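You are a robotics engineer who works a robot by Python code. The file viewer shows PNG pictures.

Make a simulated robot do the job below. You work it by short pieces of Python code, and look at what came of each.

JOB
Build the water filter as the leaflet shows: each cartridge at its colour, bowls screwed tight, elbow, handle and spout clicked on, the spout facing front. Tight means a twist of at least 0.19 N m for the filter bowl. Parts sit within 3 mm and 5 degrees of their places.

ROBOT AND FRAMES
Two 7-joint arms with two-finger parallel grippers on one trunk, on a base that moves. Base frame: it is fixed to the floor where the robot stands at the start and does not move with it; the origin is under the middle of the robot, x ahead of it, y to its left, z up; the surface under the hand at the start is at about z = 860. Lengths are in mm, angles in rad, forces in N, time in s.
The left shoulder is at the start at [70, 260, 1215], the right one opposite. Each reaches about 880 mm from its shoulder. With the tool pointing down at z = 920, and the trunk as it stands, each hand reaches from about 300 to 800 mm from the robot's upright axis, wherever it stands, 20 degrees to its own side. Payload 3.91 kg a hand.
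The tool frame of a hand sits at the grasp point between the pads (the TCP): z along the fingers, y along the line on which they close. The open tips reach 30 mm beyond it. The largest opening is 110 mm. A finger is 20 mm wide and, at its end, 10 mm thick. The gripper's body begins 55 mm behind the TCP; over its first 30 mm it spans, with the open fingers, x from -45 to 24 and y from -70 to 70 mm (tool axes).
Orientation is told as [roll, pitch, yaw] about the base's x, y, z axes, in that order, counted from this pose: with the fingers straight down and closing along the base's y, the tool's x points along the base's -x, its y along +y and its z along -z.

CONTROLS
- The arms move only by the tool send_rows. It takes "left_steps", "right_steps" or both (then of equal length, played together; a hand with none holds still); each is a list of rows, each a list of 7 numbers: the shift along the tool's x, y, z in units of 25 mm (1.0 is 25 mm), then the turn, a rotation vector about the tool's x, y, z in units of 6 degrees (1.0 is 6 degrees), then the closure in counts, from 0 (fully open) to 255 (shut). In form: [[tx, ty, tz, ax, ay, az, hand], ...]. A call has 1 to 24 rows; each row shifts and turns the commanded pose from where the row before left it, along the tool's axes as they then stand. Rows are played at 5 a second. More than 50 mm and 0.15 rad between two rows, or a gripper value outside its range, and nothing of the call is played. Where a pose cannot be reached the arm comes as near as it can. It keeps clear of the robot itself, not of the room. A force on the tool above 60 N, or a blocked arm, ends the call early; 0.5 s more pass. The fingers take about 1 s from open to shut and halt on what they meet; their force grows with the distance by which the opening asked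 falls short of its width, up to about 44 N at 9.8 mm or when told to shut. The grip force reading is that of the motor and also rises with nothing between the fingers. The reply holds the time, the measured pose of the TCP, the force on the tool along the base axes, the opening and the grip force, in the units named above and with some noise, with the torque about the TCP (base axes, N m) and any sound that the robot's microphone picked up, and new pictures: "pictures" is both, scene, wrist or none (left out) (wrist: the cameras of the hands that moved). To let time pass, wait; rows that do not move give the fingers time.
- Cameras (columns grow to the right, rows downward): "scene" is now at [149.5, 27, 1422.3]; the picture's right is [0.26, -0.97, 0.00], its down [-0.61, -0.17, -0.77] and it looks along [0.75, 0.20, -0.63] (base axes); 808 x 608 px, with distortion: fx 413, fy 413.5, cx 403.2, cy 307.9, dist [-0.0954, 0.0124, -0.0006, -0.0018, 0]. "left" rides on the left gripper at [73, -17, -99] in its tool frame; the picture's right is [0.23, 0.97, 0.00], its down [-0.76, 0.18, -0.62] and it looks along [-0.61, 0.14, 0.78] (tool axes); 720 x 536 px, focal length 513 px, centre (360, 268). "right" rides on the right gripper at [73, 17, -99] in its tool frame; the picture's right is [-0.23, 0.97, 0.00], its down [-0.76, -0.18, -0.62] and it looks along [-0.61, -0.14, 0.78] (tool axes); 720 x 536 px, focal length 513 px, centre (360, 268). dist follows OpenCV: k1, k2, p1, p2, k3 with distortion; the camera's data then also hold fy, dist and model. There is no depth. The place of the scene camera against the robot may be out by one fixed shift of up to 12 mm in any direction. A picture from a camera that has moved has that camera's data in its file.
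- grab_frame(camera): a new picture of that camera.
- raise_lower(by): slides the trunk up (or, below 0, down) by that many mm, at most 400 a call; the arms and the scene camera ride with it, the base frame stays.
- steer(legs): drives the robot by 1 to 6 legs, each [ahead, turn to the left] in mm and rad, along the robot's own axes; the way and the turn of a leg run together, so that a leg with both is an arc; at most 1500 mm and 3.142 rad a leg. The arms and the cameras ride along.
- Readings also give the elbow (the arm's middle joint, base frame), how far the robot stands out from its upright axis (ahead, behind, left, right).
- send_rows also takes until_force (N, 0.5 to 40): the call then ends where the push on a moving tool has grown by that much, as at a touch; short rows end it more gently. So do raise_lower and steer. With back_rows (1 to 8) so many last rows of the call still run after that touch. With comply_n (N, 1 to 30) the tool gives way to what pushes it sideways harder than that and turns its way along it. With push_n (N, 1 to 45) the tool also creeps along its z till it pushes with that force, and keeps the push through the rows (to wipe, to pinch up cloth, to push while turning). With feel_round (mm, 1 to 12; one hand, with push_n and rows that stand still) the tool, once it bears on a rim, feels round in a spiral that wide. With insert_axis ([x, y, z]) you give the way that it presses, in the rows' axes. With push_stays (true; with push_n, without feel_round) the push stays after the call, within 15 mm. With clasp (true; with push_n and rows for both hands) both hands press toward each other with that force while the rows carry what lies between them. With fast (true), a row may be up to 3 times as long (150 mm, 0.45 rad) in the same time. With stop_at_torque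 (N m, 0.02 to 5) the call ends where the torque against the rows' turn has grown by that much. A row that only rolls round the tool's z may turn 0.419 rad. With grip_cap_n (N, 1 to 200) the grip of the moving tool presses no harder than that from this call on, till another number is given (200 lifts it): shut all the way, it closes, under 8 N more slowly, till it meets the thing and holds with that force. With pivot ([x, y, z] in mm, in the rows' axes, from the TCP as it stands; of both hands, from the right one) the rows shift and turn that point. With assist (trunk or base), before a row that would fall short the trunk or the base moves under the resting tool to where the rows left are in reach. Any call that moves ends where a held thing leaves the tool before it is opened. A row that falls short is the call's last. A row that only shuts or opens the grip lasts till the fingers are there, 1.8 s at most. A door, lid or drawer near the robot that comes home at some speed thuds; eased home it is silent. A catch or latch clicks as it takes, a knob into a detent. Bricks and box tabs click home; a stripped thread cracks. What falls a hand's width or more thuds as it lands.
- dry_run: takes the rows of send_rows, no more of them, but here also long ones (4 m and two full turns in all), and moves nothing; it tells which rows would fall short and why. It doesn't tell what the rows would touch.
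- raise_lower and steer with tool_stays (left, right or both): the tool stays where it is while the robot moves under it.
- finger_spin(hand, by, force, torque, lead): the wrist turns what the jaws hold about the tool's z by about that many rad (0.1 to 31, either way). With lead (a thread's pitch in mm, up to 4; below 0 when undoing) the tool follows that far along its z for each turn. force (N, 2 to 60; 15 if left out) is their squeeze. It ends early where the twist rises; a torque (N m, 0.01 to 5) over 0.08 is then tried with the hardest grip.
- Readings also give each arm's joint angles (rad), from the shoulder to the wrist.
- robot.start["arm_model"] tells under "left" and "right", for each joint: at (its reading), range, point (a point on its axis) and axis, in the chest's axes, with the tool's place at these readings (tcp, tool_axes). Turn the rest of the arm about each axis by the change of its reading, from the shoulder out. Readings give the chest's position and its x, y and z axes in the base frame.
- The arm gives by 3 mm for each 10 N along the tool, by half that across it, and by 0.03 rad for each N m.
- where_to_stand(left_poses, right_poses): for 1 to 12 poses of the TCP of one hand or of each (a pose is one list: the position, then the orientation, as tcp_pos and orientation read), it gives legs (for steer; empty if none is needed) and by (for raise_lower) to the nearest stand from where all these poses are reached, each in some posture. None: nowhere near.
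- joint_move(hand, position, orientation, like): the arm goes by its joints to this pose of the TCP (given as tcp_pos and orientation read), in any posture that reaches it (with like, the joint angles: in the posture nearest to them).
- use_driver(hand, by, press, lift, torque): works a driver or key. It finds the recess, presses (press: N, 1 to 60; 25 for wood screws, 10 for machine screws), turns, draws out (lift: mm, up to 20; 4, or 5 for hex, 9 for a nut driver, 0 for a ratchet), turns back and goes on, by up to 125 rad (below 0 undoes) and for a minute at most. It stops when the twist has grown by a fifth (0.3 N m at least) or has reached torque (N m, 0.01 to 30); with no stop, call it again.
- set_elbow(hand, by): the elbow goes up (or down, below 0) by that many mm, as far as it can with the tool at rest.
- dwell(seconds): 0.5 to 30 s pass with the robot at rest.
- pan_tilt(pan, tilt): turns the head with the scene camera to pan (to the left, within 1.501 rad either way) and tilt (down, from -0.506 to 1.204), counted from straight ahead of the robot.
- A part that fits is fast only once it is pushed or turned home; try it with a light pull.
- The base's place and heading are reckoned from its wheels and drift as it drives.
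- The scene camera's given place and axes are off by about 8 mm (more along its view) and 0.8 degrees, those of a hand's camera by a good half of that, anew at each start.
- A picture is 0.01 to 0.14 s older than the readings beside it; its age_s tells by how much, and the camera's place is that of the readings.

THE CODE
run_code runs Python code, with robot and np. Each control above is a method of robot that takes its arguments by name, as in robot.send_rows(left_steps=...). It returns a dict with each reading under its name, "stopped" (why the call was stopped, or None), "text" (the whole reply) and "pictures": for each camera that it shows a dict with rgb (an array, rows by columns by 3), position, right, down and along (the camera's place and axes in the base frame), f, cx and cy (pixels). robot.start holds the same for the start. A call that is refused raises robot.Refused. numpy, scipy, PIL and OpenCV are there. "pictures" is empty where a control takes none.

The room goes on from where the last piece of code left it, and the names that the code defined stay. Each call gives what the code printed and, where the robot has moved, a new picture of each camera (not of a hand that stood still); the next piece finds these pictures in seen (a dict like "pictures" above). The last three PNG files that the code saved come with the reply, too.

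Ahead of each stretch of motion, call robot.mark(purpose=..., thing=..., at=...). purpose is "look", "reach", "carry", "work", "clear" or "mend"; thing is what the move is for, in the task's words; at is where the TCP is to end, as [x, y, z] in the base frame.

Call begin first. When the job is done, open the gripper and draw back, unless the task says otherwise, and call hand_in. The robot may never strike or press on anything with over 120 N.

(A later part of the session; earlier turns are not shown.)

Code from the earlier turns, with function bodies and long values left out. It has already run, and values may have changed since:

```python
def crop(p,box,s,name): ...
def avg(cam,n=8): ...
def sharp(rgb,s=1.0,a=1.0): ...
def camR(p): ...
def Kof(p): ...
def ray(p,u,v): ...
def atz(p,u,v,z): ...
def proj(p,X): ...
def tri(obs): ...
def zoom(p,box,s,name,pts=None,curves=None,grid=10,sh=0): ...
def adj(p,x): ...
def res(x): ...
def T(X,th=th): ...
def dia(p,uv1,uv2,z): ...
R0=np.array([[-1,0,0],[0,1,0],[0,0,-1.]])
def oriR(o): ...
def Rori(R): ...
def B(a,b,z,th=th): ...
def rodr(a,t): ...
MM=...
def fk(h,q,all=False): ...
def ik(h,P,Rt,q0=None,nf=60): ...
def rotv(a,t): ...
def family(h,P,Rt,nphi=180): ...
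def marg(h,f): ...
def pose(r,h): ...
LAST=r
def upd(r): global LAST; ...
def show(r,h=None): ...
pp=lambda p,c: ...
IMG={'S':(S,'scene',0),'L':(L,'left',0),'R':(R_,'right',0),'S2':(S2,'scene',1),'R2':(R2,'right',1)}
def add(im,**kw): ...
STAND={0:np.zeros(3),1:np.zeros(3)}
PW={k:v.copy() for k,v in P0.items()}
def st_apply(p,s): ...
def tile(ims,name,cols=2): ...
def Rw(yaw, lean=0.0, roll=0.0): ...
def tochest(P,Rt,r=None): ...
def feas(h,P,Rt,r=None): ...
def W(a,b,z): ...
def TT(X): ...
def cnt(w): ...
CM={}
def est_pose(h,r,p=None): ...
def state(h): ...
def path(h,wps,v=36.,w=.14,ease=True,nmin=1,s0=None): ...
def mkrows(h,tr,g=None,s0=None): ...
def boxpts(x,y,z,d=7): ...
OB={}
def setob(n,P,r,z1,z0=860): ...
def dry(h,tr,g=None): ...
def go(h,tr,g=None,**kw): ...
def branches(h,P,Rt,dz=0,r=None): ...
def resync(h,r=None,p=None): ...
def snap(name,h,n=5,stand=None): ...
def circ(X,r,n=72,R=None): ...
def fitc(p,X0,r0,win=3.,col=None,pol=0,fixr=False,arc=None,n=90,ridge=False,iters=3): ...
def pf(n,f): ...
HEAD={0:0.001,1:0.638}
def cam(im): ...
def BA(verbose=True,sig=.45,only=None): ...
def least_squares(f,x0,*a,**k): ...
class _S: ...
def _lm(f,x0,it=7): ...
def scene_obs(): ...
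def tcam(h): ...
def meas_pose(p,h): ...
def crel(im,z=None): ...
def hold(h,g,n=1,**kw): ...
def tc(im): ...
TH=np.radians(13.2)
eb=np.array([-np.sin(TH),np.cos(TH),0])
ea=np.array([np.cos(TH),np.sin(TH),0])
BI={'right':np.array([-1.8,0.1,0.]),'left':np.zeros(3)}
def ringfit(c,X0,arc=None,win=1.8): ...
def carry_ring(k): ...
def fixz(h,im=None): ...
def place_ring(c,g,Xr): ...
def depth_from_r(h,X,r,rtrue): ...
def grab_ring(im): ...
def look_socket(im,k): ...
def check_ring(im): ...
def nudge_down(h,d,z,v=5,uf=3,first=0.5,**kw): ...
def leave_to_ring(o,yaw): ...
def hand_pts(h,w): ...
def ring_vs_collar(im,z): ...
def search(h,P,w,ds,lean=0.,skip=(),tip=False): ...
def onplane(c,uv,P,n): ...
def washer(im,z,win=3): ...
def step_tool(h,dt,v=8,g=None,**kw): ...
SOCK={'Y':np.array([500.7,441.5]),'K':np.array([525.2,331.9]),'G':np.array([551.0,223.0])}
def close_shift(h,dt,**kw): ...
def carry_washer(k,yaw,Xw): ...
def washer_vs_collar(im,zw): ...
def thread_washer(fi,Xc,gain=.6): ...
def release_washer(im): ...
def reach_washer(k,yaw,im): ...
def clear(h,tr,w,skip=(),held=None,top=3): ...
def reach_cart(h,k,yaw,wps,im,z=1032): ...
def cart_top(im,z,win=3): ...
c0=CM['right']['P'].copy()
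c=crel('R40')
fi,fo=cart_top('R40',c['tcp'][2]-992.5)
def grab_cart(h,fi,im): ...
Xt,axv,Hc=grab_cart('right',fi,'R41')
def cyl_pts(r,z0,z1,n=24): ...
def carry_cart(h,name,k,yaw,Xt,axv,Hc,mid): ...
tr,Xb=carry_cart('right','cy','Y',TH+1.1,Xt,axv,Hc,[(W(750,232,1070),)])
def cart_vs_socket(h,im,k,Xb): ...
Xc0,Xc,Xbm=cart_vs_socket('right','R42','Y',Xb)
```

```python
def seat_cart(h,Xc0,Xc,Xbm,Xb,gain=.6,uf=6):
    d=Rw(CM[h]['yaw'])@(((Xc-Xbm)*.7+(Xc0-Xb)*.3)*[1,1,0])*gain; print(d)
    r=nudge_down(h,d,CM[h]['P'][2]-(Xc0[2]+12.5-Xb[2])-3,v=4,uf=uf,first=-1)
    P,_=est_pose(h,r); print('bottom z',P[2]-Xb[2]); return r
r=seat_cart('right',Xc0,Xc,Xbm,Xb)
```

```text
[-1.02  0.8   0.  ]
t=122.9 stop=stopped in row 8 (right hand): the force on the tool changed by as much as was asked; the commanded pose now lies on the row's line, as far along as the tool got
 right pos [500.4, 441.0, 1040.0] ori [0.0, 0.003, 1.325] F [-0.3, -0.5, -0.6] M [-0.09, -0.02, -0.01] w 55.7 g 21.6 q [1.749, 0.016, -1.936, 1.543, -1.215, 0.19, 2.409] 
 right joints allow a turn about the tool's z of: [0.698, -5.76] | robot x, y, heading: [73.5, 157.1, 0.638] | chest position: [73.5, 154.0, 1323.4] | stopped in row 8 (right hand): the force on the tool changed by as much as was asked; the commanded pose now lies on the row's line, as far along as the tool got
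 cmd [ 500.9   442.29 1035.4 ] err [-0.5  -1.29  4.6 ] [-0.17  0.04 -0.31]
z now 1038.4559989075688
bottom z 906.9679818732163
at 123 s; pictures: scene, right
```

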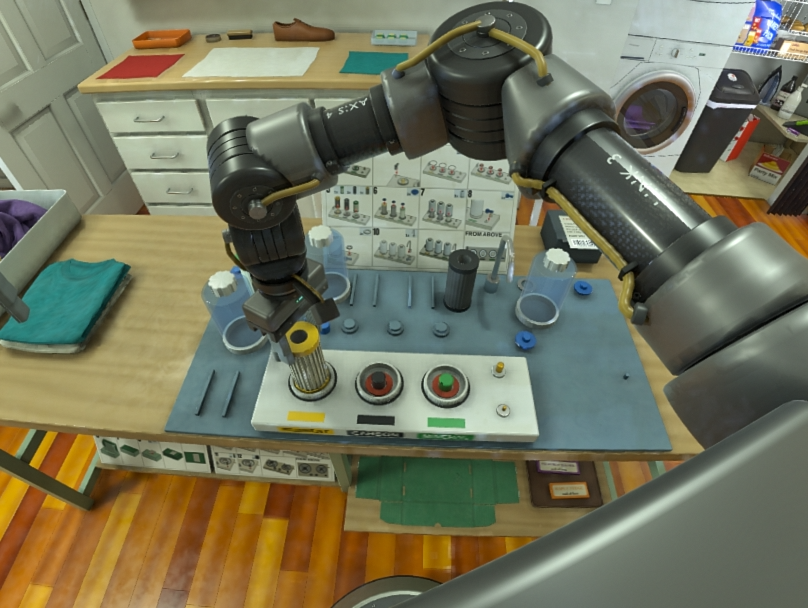

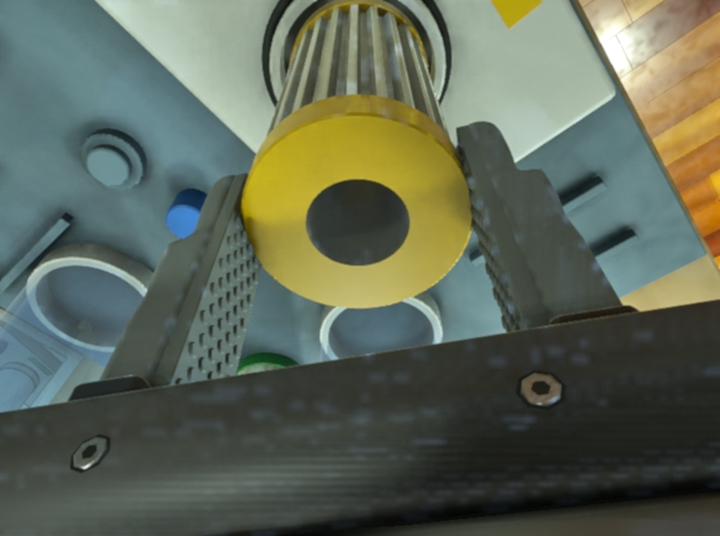

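```python
c0=CM['right']['P'].copy()
robot.mark(purpose="clear",thing="yellow cartridge",at=[float(x) for x in c0+[0,0,35]])
r=hold('right',cnt(76))
setob('cartY',SOCK['Y'],28.5,1031.5)
r=reach_cart('right','ck',TH+1.3,[(c0+[0,0,30],),(W(660,245,1078),),(W(770,95,1055),)],'R43')
c=crel('R43'); print(c['tcp']); fi,fo=cart_top('R43',c['tcp'][2]-992.5)
```

```text
t=123.7 stop=None
 right pos [500.3, 441.1, 1039.9] ori [0.0, 0.003, 1.325] F [0.3, -0.5, 0.2] M [-0.01, 0.0, 0.0] w 75.9 g 0.1 q [1.749, 0.016, -1.936, 1.543, -1.215, 0.188, 2.409] 
 right joints allow a turn about the tool's z of: [0.698, -5.76] | robot x, y, heading: [73.5, 157.1, 0.638] | chest position: [73.4, 153.9, 1323.5]
 cmd [ 500.9   442.29 1038.46] err [-0.6  -1.19  1.44] [-0.17  0.04 -0.31]
14 [('ck', (13, 11)), ('cartY', (14, 0)), ('spout0', (43, 11))] every row is in reach
t=127.0 stop=None
 right pos [775.1, 240.8, 1034.4] ori [-0.001, -0.003, 1.528] F [0.1, 0.1, -0.1] M [0.03, 0.0, -0.01] w 75.9 g 0.0 q [1.792, 0.538, -2.183, 1.283, -1.138, 0.319, 1.435] 
 right joints allow a turn about the tool's z of: [1.745, -4.538] | robot x, y, heading: [73.5, 157.1, 0.638] | chest position: [73.3, 152.7, 1321.9]
 cmd [ 775.57  241.08 1030.7 ] err [-0.47 -0.28  3.7 ] [ 0.17 -0.06 -0.14]
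[ 775.57  241.08 1033.57]
cart bore [ 0.58  0.93 41.07] 12.99 61 rim [ 0.92  1.07 41.07] 28.60 36
at 127 s; pictures: scene, right, a.png
```

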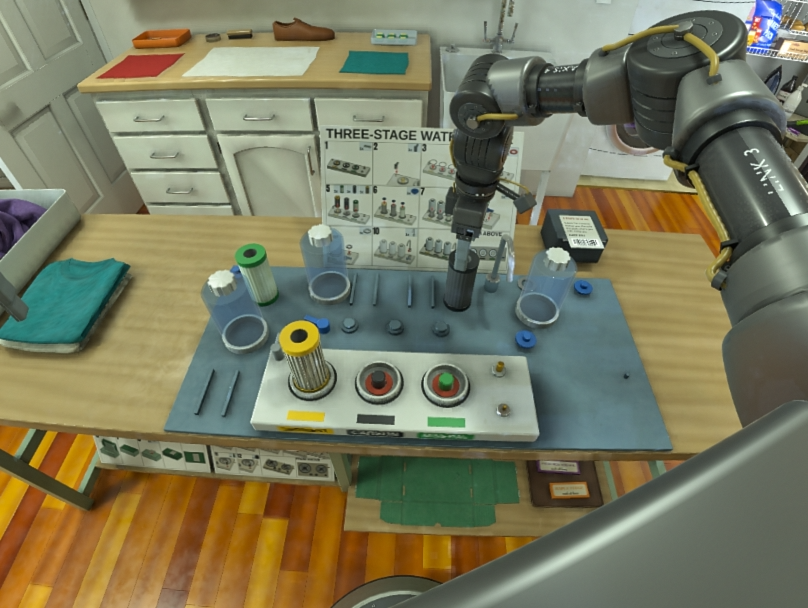

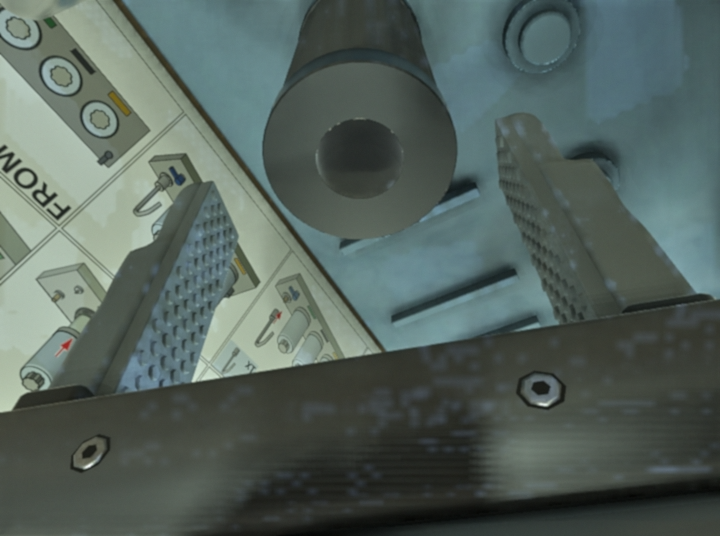

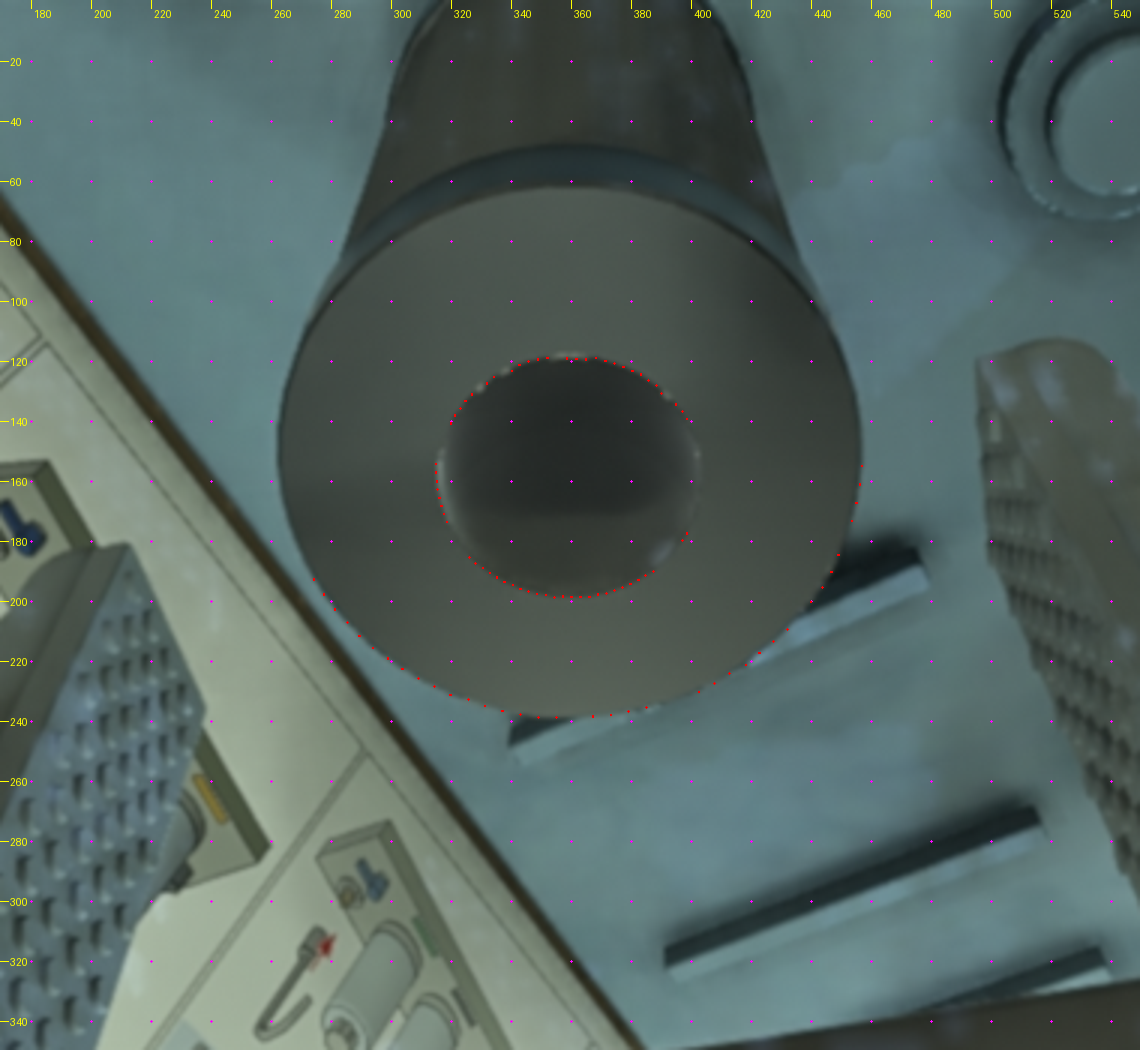

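```python
def cart_top2(im,ztop=992.4):
    h=IMG[im][1]; P,Rt=meas_pose(IMG[im][0],h); z=P[2]-ztop; t=tc(im)
    fo=fitc(t,[0,0,z],28.4,win=3.5,arc=[(95,265)],n=180); fi=fitc(t,fo['X'],12.8,win=1.2)
    X=depth_from_r(h,fo['X'],fo['r'],28.4); X=(X+fo['X'])/2-[.15,.15 if h=='right' else -.15,0]
    print('rim',fo['X'],'%.2f'%fo['r'],fo['inl'],'bore',fi['X'],'%.2f'%fi['r'],fi['inl'],'->',X)
    zoom(t,(170,0,550,350),2.5,'b.png',curves=[fo['E'],fi['E']],grid=20); return X,fo['inl']
def grab_cart(h,X,im):
    r=step_tool(h,[X[0]*.7,X[1]*.7,X[2]-8],v=14,g=cnt(68))
    snap('tmp',h,3); X,n=cart_top2('tmp')
    assert n>45 and np.abs(X[:2]).max()<3.5 and 4<X[2]<12
    r=close_shift(h,[X[0]*.4,X[1]*.6,0],grip_cap_n=25); assert 52<r[h+'_width']<59
    snap(im,h,4); X,n=cart_top2(im); P,Rt=meas_pose(IMG[im][0],h)
    return X,Rt.T@np.array([0,0,-1.]),124.1
Xt,axv,Hc=grab_cart('right',fi['X'],'R44')
tr,Xb=carry_cart('right','ck','K',TH+1.2,Xt,axv,Hc,[(W(735,105,1070),)])
r=go('right',tr)
Xc0,Xc,Xbm=cart_vs_socket('right','R45','K',Xb)
```

```text
t=128.4 stop=None
 right pos [774.3, 238.5, 998.9] ori [-0.003, -0.003, 1.526] F [0.4, -0.7, 0.4] M [0.01, 0.01, 0.0] w 68.2 g 0.0 q [1.724, 0.538, -2.178, 1.264, -1.096, 0.279, 1.435] 
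 right joints allow a turn about the tool's z of: [1.745, -4.538] | robot x, y, heading: [73.5, 157.1, 0.638] | chest position: [73.4, 152.6, 1322.0]
 cmd [774.9  240.7  997.63] err [-0.6  -2.2   1.27] [ 0.16 -0.18 -0.25]
rim [-0.86 -0.6   6.6 ] 28.44 53 bore [-1.19 -0.77  6.6 ] 12.90 83 -> [-0.97 -0.74  6.53]
t=129.4 stop=None
 right pos [774.0, 239.8, 998.1] ori [-0.003, -0.003, 1.526] F [0.4, -1.0, 0.8] M [0.0, 0.03, -0.03] w 57.5 g 21.7 q [1.726, 0.536, -2.178, 1.26, -1.096, 0.281, 1.433] 
 right joints allow a turn about the tool's z of: [1.745, -4.538] | robot x, y, heading: [73.5, 157.1, 0.638] | chest position: [73.3, 152.5, 1322.0]
 cmd [775.36 241.07 997.63] err [-1.36 -1.27  0.47] [ 0.16 -0.18 -0.25]
rim [-0.49  0.27  7.31] 28.47 53 bore [-0.87  0.13  7.31] 12.91 83 -> [-0.56  0.14  7.18]
13 [('pK', (17, 10)), ('pKc', (26, 10)), ('spout3', (38, 0)), ('spout2', (39, 0))] every row is in reach
t=132.5 stop=None
 right pos [526.7, 330.8, 1064.1] ori [0.005, 0.004, 1.427] F [-0.1, -0.2, -2.2] M [-0.01, -0.02, 0.02] w 57.4 g 26.0 q [1.85, 0.3, -1.963, 1.957, -1.189, 0.138, 2.409] 
 right joints allow a turn about the tool's z of: [0.524, -5.411] | robot x, y, heading: [73.5, 157.1, 0.638] | chest position: [74.0, 154.4, 1322.8]
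 cmd [ 526.66  332.13 1062.48] err [ 0.04 -1.33  1.62] [-0.19  0.32 -0.19]
by readings: socket [ -2.13   0.28 145.16] bottom [ -0.12   0.38 131.28] | picture: socket [ -1.76  -0.06 145.16] 42 bottom [ -2.84  -0.27 130.28] 33
at 132 s; pictures: scene, right, b.png, a.png
```

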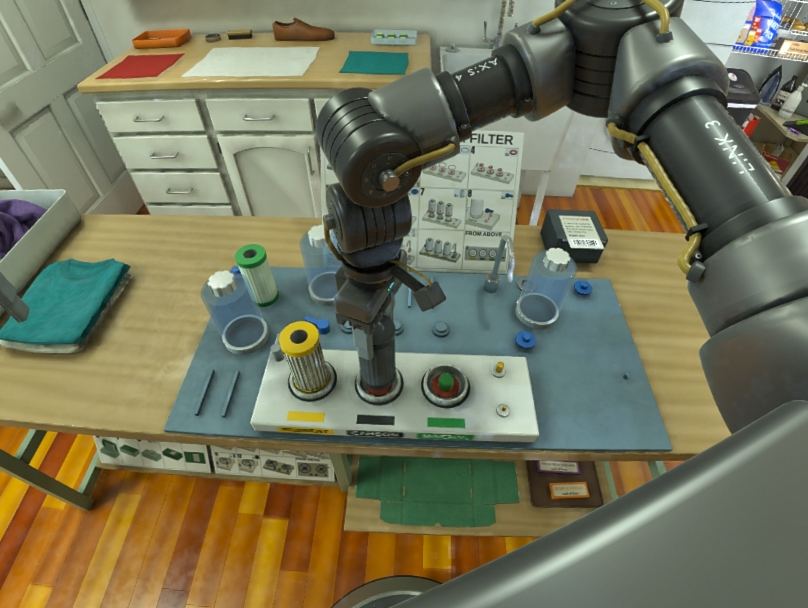

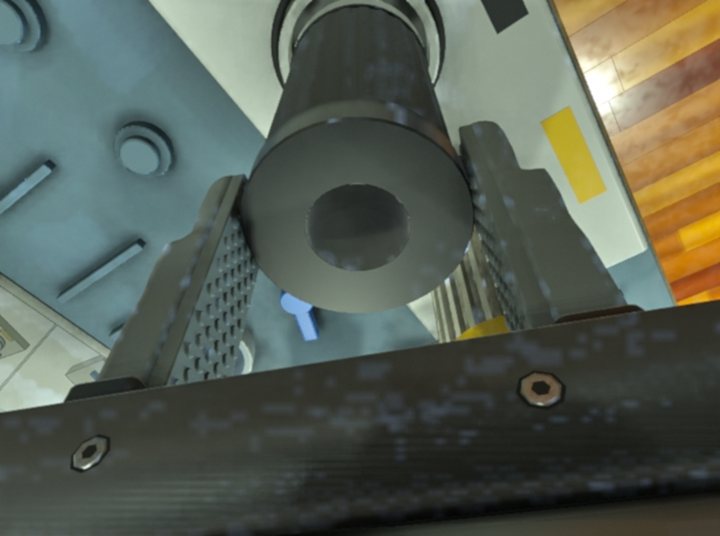

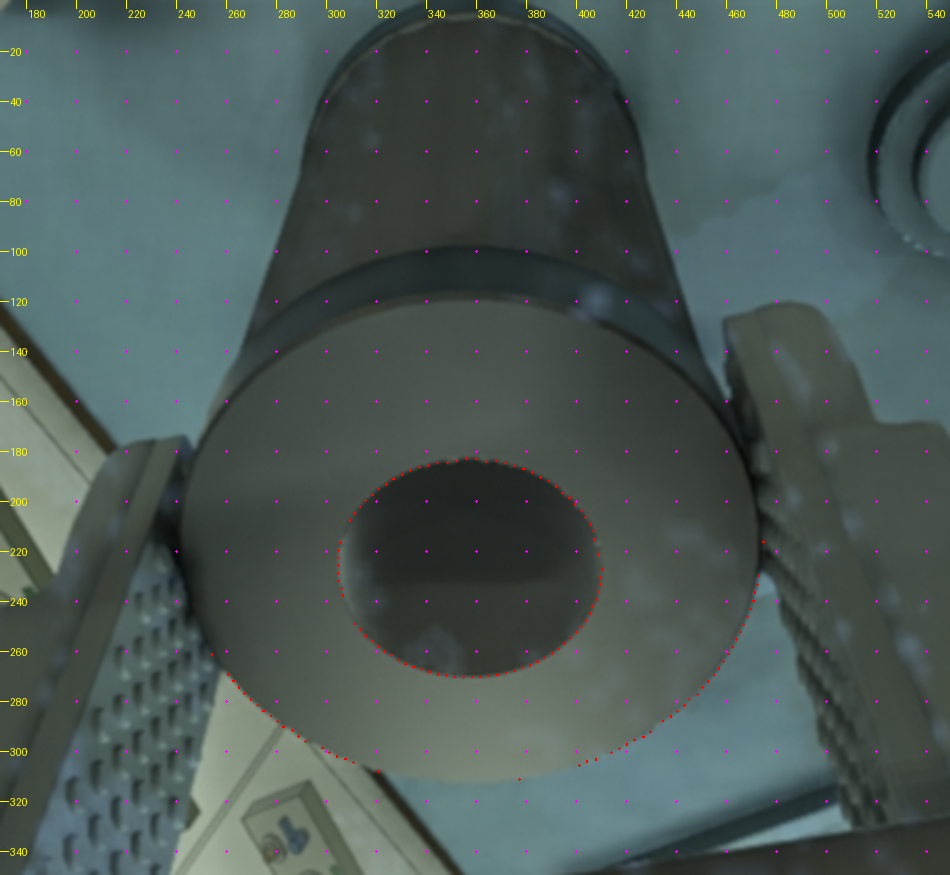

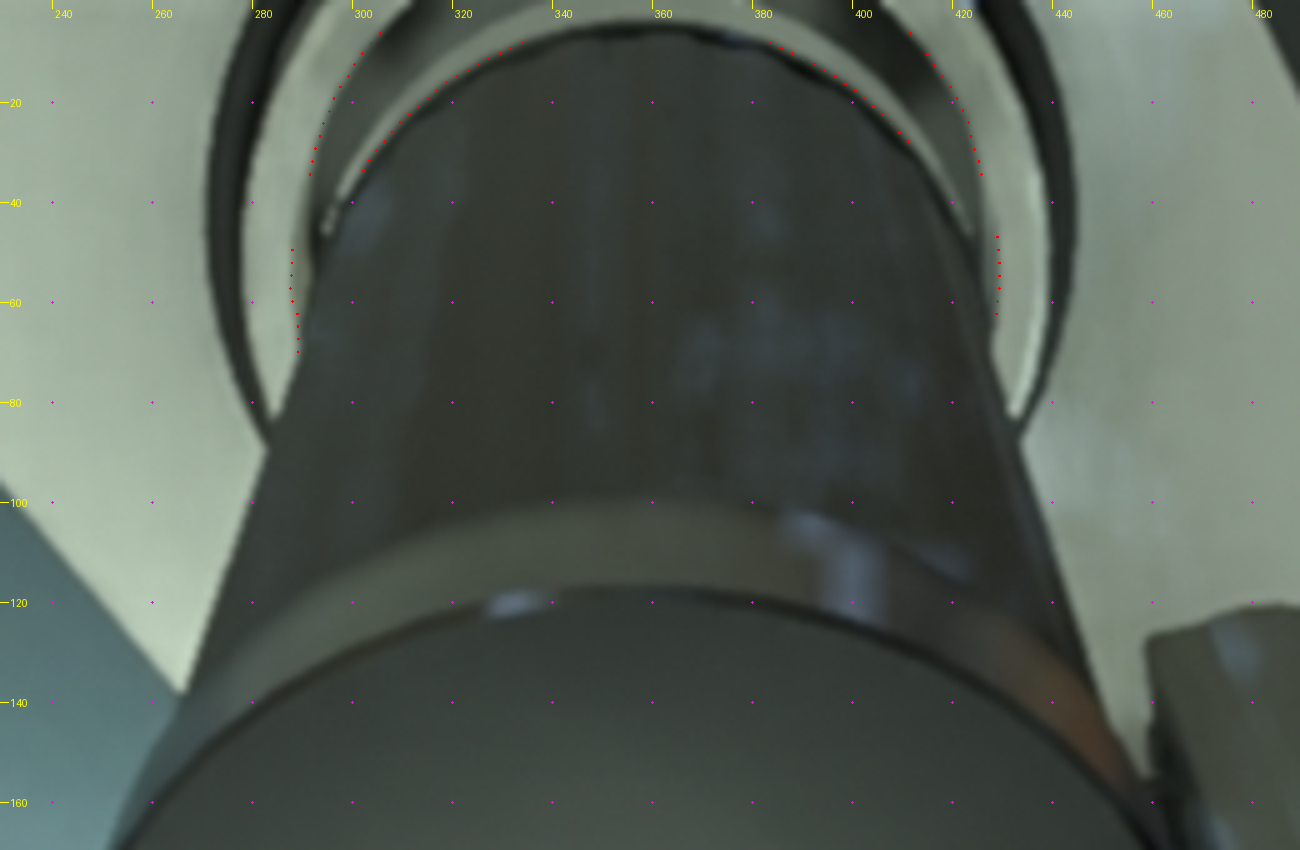

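```python
r=seat_cart('right',Xc0,Xc,Xb-[.3,.2,0],Xb)
```

```text
[0.25 0.9  0.  ]
t=135.0 stop=stopped in row 9 (right hand): the force on the tool changed by as much as was asked; the commanded pose now lies on the row's line, as far along as the tool got
 right pos [525.8, 333.2, 1038.8] ori [0.007, 0.005, 1.427] F [0.4, -1.8, -2.7] M [-0.16, -0.02, 0.02] w 57.4 g 26.1 q [1.794, 0.29, -1.983, 1.923, -1.175, 0.093, 2.386] 
 right joints allow a turn about the tool's z of: [0.524, -5.411] | robot x, y, heading: [73.5, 157.1, 0.638] | chest position: [73.7, 154.7, 1322.7] | stopped in row 9 (right hand): the force on the tool changed by as much as was asked; the commanded pose now lies on the row's line, as far along as the tool got
 cmd [ 526.9   333.03 1033.1 ] err [-1.1   0.17  5.7 ] [-0.23  0.44 -0.19]
z now 1037.3427369688745
bottom z 907.3653690506684
at 135 s; pictures: scene, right
```

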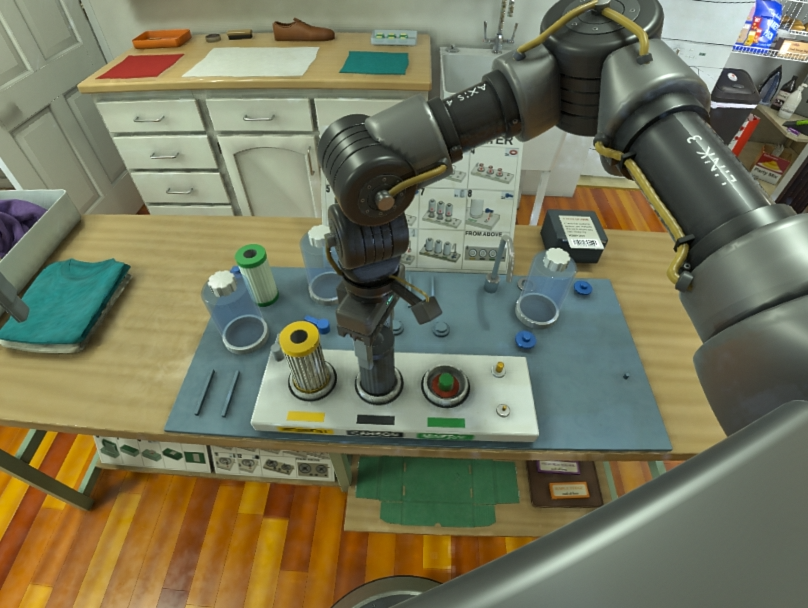

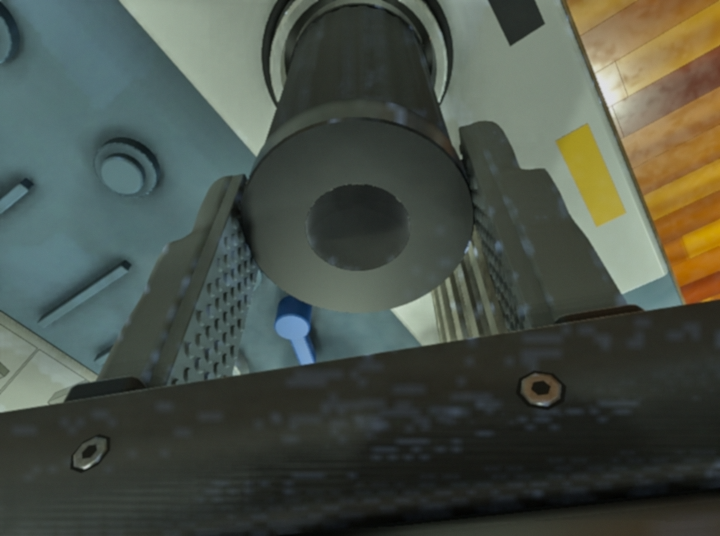

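```python
snap('S45','scene')
X,e=tri([(cam('S2'),222.2,230.5),(cam('S4'),236.5,267.3),(cam('S'),155,281.5)]); print(TT(X),e)
PW['capC']=atz(cam('S4'),236.5,267.8,890); print(TT(PW['capC']),TT(atz(cam('S2'),222.2,230.5,890)))
def fam_margin(h,Pt,stand,zc):
    a0,b0,ps=stand; d=rodr([0,0,1],-ps)@np.array([Pt[0]-a0,Pt[1]-b0,Pt[2]-zc])
    f=family(h,d,R0,nphi=200); 
    if not len(f): return -1
    f=f[(f[:,2]<-1.0)&(f[:,4]<0)&(np.abs(f[:,5])<1.3)]
    if not len(f): return -1
    return np.minimum(f-MM[h]['lo'],MM[h]['hi']-f)[:,:6].min(1).max()
T2={'cg':('left',805,461,1000),'G_l':('left',588,91,1050),'capC':('left',862,535,905),'capCup':('left',862,535,1075),'Y_l':('left',588,315,1065),'K_l':('left',588,203,1080),'Yup':('left',588,315,1230),'Kup':('left',588,203,1230),'bL':('left',700,470,1045),'bM':('left',830,326,1045),'bMup':('left',800,320,1120),
 'capA':('right',709,-71,905),'capB':('right',858,-221,905),'K_r':('right',588,203,1065),'G_r':('right',588,91,1075),'Gup':('right',588,91,1230),'bR':('right',792,-106,1045)}
print(list(T2))
for dd,ps,zc in [(45,.03,1280),(45,0,1280),(55,.03,1280),(55,.03,1325),(55,.08,1300),(35,-.05,1280),(45,-.1,1300),(0,-.2,1300)]:
    m=(0.408+ps)/2; st_=(107+dd*np.cos(m),133.6+dd*np.sin(m),ps)
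    print(np.round(st_,2),zc,' '.join('%s:%d'%(k,100*fam_margin(v[0],v[1:],st_,zc)) for k,v in T2.items()))
```

```text
[868.41 540.63 886.13] [array([-1.3, -0.1]), array([-0.6,  2. ]), array([ 2. , -1.7])]
[869.08 538.23 890.  ] [863.34 534.84 890.  ]
['cg', 'G_l', 'capC', 'capCup', 'Y_l', 'K_l', 'Yup', 'Kup', 'bL', 'bM', 'bMup', 'capA', 'capB', 'K_r', 'G_r', 'Gup', 'bR']
[150.93 143.38   0.03] 1280 cg:31 G_l:22 capC:-100 capCup:-100 Y_l:38 K_l:44 Yup:12 Kup:48 bL:31 bM:26 bMup:26 capA:42 capB:-100 K_r:26 G_r:44 Gup:49 bR:30
[151.07 142.72   0.  ] 1280 cg:32 G_l:24 capC:-100 capCup:-100 Y_l:34 K_l:44 Yup:1 Kup:49 bL:32 bM:28 bMup:27 capA:39 capB:-100 K_r:23 G_r:45 Gup:49 bR:31
[160.69 145.55   0.03] 1280 cg:32 G_l:21 capC:-100 capCup:-100 Y_l:34 K_l:44 Yup:26 Kup:49 bL:31 bM:27 bMup:29 capA:41 capB:9 K_r:27 G_r:43 Gup:49 bR:31
[160.69 145.55   0.03] 1325 cg:36 G_l:20 capC:-100 capCup:-100 Y_l:33 K_l:45 Yup:39 Kup:48 bL:34 bM:30 bMup:32 capA:43 capB:-100 K_r:26 G_r:46 Gup:47 bR:35
[160.37 146.89   0.08] 1300 cg:32 G_l:15 capC:-100 capCup:-100 Y_l:35 K_l:39 Yup:46 Kup:45 bL:32 bM:25 bMup:28 capA:43 capB:26 K_r:31 G_r:40 Gup:46 bR:31
[141.44 139.83  -0.05] 1280 cg:31 G_l:30 capC:-100 capCup:-100 Y_l:-100 K_l:44 Yup:-100 Kup:45 bL:31 bM:27 bMup:27 capA:40 capB:-100 K_r:17 G_r:41 Gup:43 bR:30
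[151.47 140.5   -0.1 ] 1300 cg:32 G_l:34 capC:0 capCup:12 Y_l:-100 K_l:38 Yup:-100 Kup:46 bL:25 bM:30 bMup:28 capA:43 capB:-100 K_r:12 G_r:36 Gup:41 bR:32
[107.  133.6  -0.2] 1300 cg:30 G_l:44 capC:-100 capCup:-100 Y_l:0 K_l:7 Yup:26 Kup:-100 bL:25 bM:28 bMup:26 capA:32 capB:-100 K_r:-100 G_r:23 Gup:22 bR:-100
at 135 s; pictures: none, as the robot has not moved
```

```python
def rob(X): return rodr([0,0,1],-0.638)@(np.array(X)-[73.6,154.5,0])
for z in (150,250,350):
    print(z,'S4',[rob(atz(cam('S4'),*uv,z))[:2].round() for uv in [(331,606),(350,587),(375,577),(400,575),(425,578),(441,583)]])
    print(z,'R3',[rob(atz(cam('R3'),*uv,z))[:2].round() for uv in [(584,86),(610,96),(650,98),(690,90),(718,76)]])
    print(z,'R16',[rob(atz(cam('R16'),*uv,z))[:2].round() for uv in [(482,322),(520,327),(570,326),(608,318),(625,58),(680,75),(712,120),(718,170)]])
tile([zoom(cam('S4'),(250,430,650,608),2,None,grid=0),zoom(cam('R16'),(440,0,720,340),2,None,grid=0),zoom(cam('R9'),(440,0,720,340),2,None,grid=0),zoom(cam('R3'),(480,0,720,300),2,None,grid=0)],'a.png')
```

```text
150 S4 [array([264., 113.]), array([291.,  50.]), array([291., -25.]), array([270., -94.]), array([ 236., -158.]), array([ 208., -196.])]
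150 R3 [array([190., 200.]), array([148., 245.]), array([ 78., 288.]), array([  4., 310.]), array([-48., 307.])]
150 R16 [array([145., 309.]), array([ 57., 344.]), array([-59., 365.]), array([-145.,  356.]), array([-116., -249.]), array([-208., -202.]), array([-277., -109.]), array([-310.,   -3.])]
250 S4 [array([254., 103.]), array([279.,  44.]), array([278., -26.]), array([259., -90.]), array([ 228., -149.]), array([ 201., -184.])]
250 R3 [array([211., 148.]), array([174., 190.]), array([110., 229.]), array([ 44., 248.]), array([ -4., 245.])]
250 R16 [array([158., 205.]), array([ 80., 237.]), array([-22., 255.]), array([-98., 247.]), array([ -72., -288.]), array([-154., -246.]), array([-215., -164.]), array([-244.,  -70.])]
350 S4 [array([243.,  92.]), array([267.,  37.]), array([266., -26.]), array([249., -85.]), array([ 220., -140.]), array([ 195., -172.])]
350 R3 [array([233.,  97.]), array([199., 134.]), array([142., 169.]), array([ 83., 186.]), array([ 41., 183.])]
350 R16 [array([171., 102.]), array([104., 129.]), array([ 14., 145.]), array([-51., 138.]), array([ -29., -327.]), array([-100., -291.]), array([-153., -219.]), array([-178., -138.])]
at 135 s; pictures: a.png
```

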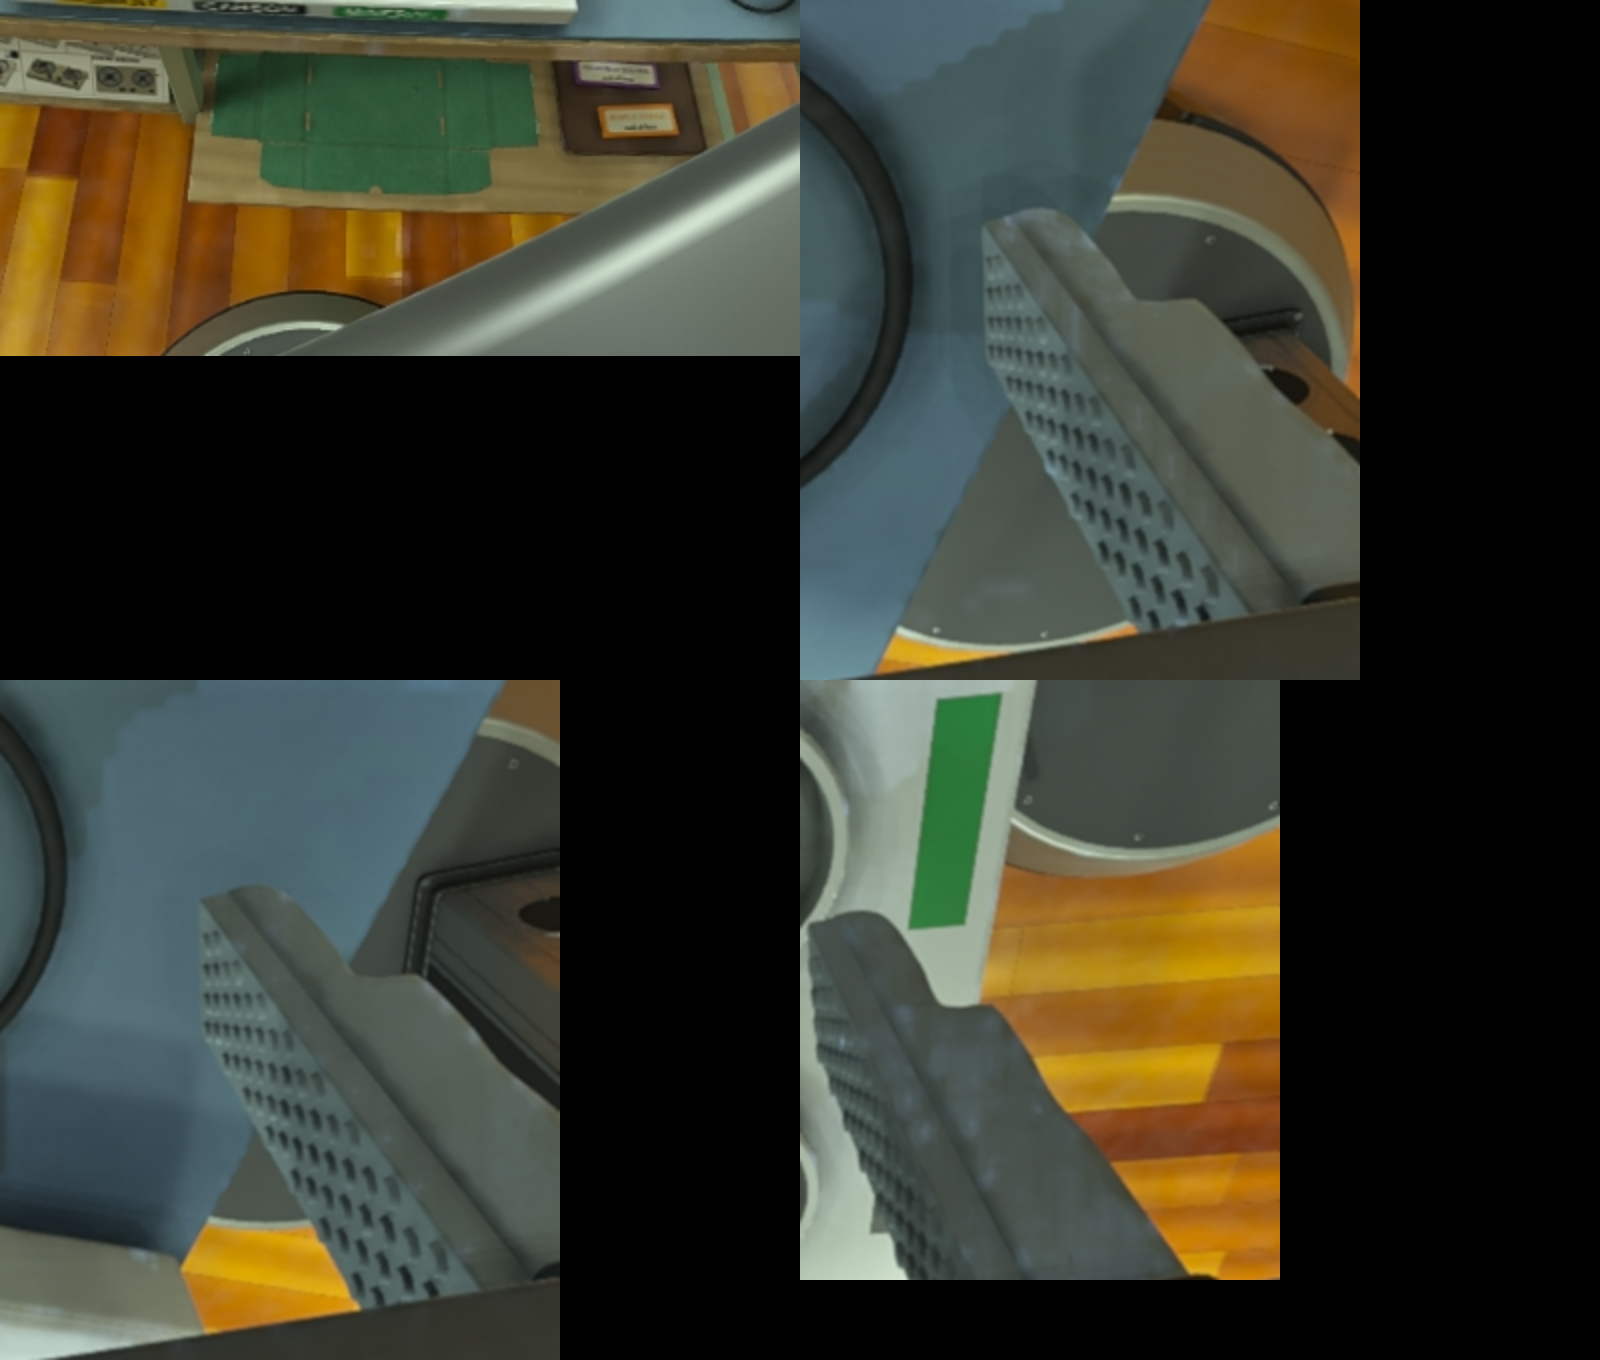

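```python
X,e=tri([(cam('S'),281,574),(cam('S2'),341,521.5),(cam('S4'),343.5,529.5)]); print(TT(X),e)
def fm(h,d,Rt=R0,n=400):
    f=family(h,np.array(d,float),Rt,nphi=n)
    if not len(f): return -1
    f=f[(f[:,2]<-.3)&(f[:,4]<0)&(np.abs(f[:,5])<1.4)]
    return np.minimum(f-MM[h]['lo'],MM[h]['hi']-f)[:,:6].min(1).max() if len(f) else -1
for dz in (-260,-200,-90):
    print('near dz',dz,list(range(100,221,20)))
    for x in (400,420,440,460): print(x,[int(100*fm('left',[x,y,dz])) for y in range(100,221,20)])
for dz in (-420,-380,-340,-300):
    print('far dz',dz,list(range(320,441,30)))
    for x in (680,700,720): print(x,[int(100*fm('left',[x,y,dz],n=200)) for y in range(320,441,30)])
```

```text
[529.69 343.76  46.09] [array([0., 0.]), array([-0.5,  0.1]), array([ 0.5, -0.1])]
near dz -260 [100, 120, 140, 160, 180, 200, 220]
400 [32, 29, 26, 18, 3, -100, -100]
420 [40, 37, 34, 31, 30, -100, -100]
440 [42, 42, 39, 33, 0, -100, -100]
460 [44, 39, 22, 3, -100, -100, -100]
near dz -200 [100, 120, 140, 160, 180, 200, 220]
400 [30, 27, 24, 1, -100, 3, 17]
420 [37, 34, 31, 29, 27, 18, -100]
440 [44, 41, 39, 37, 12, -100, -100]
460 [43, 42, 31, 10, -100, -100, -100]
near dz -90 [100, 120, 140, 160, 180, 200, 220]
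400 [35, 32, 30, 27, 25, 24, -100]
420 [42, 39, 36, 34, 32, -100, -100]
440 [48, 46, 42, 26, -100, -100, -100]
460 [46, 36, 20, 2, -100, -100, -100]
far dz -420 [320, 350, 380, 410, 440]
680 [22, 14, 5, -100, -100]
700 [-100, -100, -100, -100, -100]
720 [-100, -100, -100, -100, -100]
far dz -380 [320, 350, 380, 410, 440]
680 [33, 32, 23, 9, -100]
700 [-100, -100, -100, -100, -100]
720 [-100, -100, -100, -100, -100]
far dz -340 [320, 350, 380, 410, 440]
680 [32, 32, 30, 21, 5]
700 [10, 4, -100, -100, -100]
720 [-100, -100, -100, -100, -100]
far dz -300 [320, 350, 380, 410, 440]
680 [29, 29, 27, 25, 9]
700 [16, 9, 0, -100, -100]
720 [-100, -100, -100, -100, -100]
at 135 s; pictures: none, as the robot has not moved
```

```python
from scipy.optimize import minimize
def best_ik(h,d,q0=None,Rt=None):
    m=MM[h]; q0=np.array(q0 if q0 is not None else [1.6,.4,-2.1,1.6,-1.1,.1]); zt=np.array([0,0,-1.]) if Rt is None else Rt[:,2]
    def eq(x):
        P,R=fk(h,[*x[:6],0]); return np.concatenate([(P-d)/200,(R[:,2]-zt)[:2]])
    s=minimize(lambda x:-x[6],[*q0,0],method='SLSQP',constraints=[dict(type='eq',fun=eq),dict(type='ineq',fun=lambda x:np.concatenate([x[:6]-m['lo'][:6],m['hi'][:6]-x[:6]])-x[6])],options=dict(maxiter=40,ftol=1e-4))
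    return (s.x[6] if np.abs(eq(s.x)).max()<3e-3 else -1),s.x[:6]
T2['capC']=('left',866,537,912);T2['capCup']=('left',866,537,1000);T2['capB']=('right',858,-221,912)
for a0,b0,ps,zc in [(180,155,0,1280),(180,155,0,1250),(185,158,0.0,1280),(185,158,0.03,1280),(190,158,0.0,1325)]:
    print(a0,b0,ps,zc,' '.join('%s:%d'%(k,100*best_ik(v[0],rodr([0,0,1],-ps)@np.array([v[1]-a0,v[2]-b0,v[3]-zc]))[0]) for k,v in T2.items()))
```

```text
180 155 0 1280 cg:35 G_l:22 capC:13 capCup:24 Y_l:25 K_l:43 Yup:35 Kup:51 bL:34 bM:33 bMup:33 capA:43 capB:32 K_r:26 G_r:40 Gup:49 bR:34
180 155 0 1250 cg:33 G_l:23 capC:21 capCup:21 Y_l:25 K_l:43 Yup:40 Kup:47 bL:32 bM:31 bMup:31 capA:41 capB:31 K_r:27 G_r:40 Gup:46 bR:32
185 158 0.0 1280 cg:35 G_l:21 capC:25 capCup:26 Y_l:24 K_l:42 Yup:34 Kup:51 bL:34 bM:34 bMup:33 capA:43 capB:34 K_r:27 G_r:38 Gup:47 bR:34
185 158 0.03 1280 cg:35 G_l:19 capC:9 capCup:22 Y_l:27 K_l:44 Yup:37 Kup:49 bL:35 bM:33 bMup:33 capA:42 capB:36 K_r:30 G_r:35 Gup:44 bR:34
190 158 0.0 1325 cg:38 G_l:20 capC:16 capCup:31 Y_l:24 K_l:42 Yup:26 Kup:45 bL:36 bM:36 bMup:36 capA:45 capB:35 K_r:25 G_r:38 Gup:40 bR:37
at 135 s; pictures: none, as the robot has not moved
```

```python
c0=CM['right']['P'].copy()
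robot.mark(purpose="clear",thing="black cartridge",at=[float(x) for x in c0+[0,0,75]])
r=hold('right',cnt(76)); setob('cartK',SOCK['K'],28.5,1031.5)
r=go('right',path('right',[(c0+[0,0,35],),(c0+[0,0,75]-25*eb,)],v=30))
def chest(r): 
    Cx=np.array(r['chest axes']).T; return np.array(r['chest position']),np.arctan2(Cx[1,0],Cx[0,0])
def drive(legs):
    p0,h0=chest(LAST); r=upd(robot.steer(legs=legs)); show(r); p1,h1=chest(r)
    for h in CM:
        CM[h]['P']=np.array([*(rodr([0,0,1],h1-h0)@(CM[h]['P']-p0)+p1)[:2],CM[h]['P'][2]]); CM[h]['yaw']+=h1-h0
        resync(h,r)
    return r,h1
robot.mark(purpose="reach",thing="green cartridge",at=[678,633,1000])
r,h1=drive([[60,0],[26,-0.41]])
r=upd(robot.pan_tilt(pan=0.0,tilt=0.95))
CUR=2; STAND[2]=np.zeros(3); HEAD[2]=h1; print(TT(chest(r)[0]),h1-TH)
snap('S50','scene'); snap('L50','left'); snap('R50','right')
c=cam('L50'); zoom(c,(0,0,720,420),2,'a.png',pts=[proj(c,PW[k])[0] for k in PW],grid=20)
c=cam('R50'); zoom(c,(0,0,720,420),2,'b.png',pts=[proj(c,PW[k])[0] for k in PW],grid=20)
```

```text
t=135.7 stop=None
 right pos [526.3, 333.4, 1039.8] ori [-0.003, 0.001, 1.425] F [0.1, -0.2, -0.2] M [0.02, 0.01, 0.01] w 76.2 g 0.0 q [1.794, 0.286, -1.983, 1.927, -1.176, 0.084, 2.393] 
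 right joints allow a turn about the tool's z of: [0.524, -5.411] | robot x, y, heading: [73.5, 157.1, 0.638] | chest position: [73.5, 154.7, 1322.8]
 cmd [ 526.9   333.03 1037.34] err [-0.6   0.37  2.46] [-0.08 -0.16 -0.31]
t=137.2 stop=None
 right pos [531.8, 310.2, 1113.3] ori [-0.003, 0.001, 1.425] F [-0.5, -0.2, 0.3] M [0.0, -0.01, -0.02] w 76.2 g 0.0 q [1.937, 0.374, -1.897, 2.037, -1.255, 0.222, 2.423] 
 right joints allow a turn about the tool's z of: [0.524, -5.411] | robot x, y, heading: [73.5, 157.1, 0.638] | chest position: [73.4, 155.1, 1322.8]
 cmd [ 532.61  308.69 1112.34] err [-0.81  1.51  0.96] [-0.08 -0.16 -0.31]
t=140.1 stop=None
 left pos [598.0, 654.3, 1198.9] ori [-0.003, -0.001, 0.235] F [0.5, -0.4, -0.9] M [0.02, 0.01, -0.01] w 110.1 g 0.1 q [2.204, 0.63, -2.196, 1.669, -1.304, 0.476, 2.515]
 right pos [628.4, 166.2, 1113.3] ori [-0.001, 0.002, 1.028] F [-0.3, 0.1, 0.2] M [0.01, 0.0, 0.01] w 76.2 g 0.1 q [1.936, 0.375, -1.897, 2.035, -1.253, 0.22, 2.421] 
 robot x, y, heading: [144.9, 199.1, 0.242] | chest position: [148.1, 203.0, 1323.4]
resync left [-1.73 -1.13 -0.23] [-0.15 -0.1  -0.06]
resync right [-1.65  1.7   1.28] [-0.13  0.01 -0.02]
[ 188.81  162.58 1321.9 ] 0.004772573326819518
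at 141 s; pictures: scene, right, left, a.png, b.png
```

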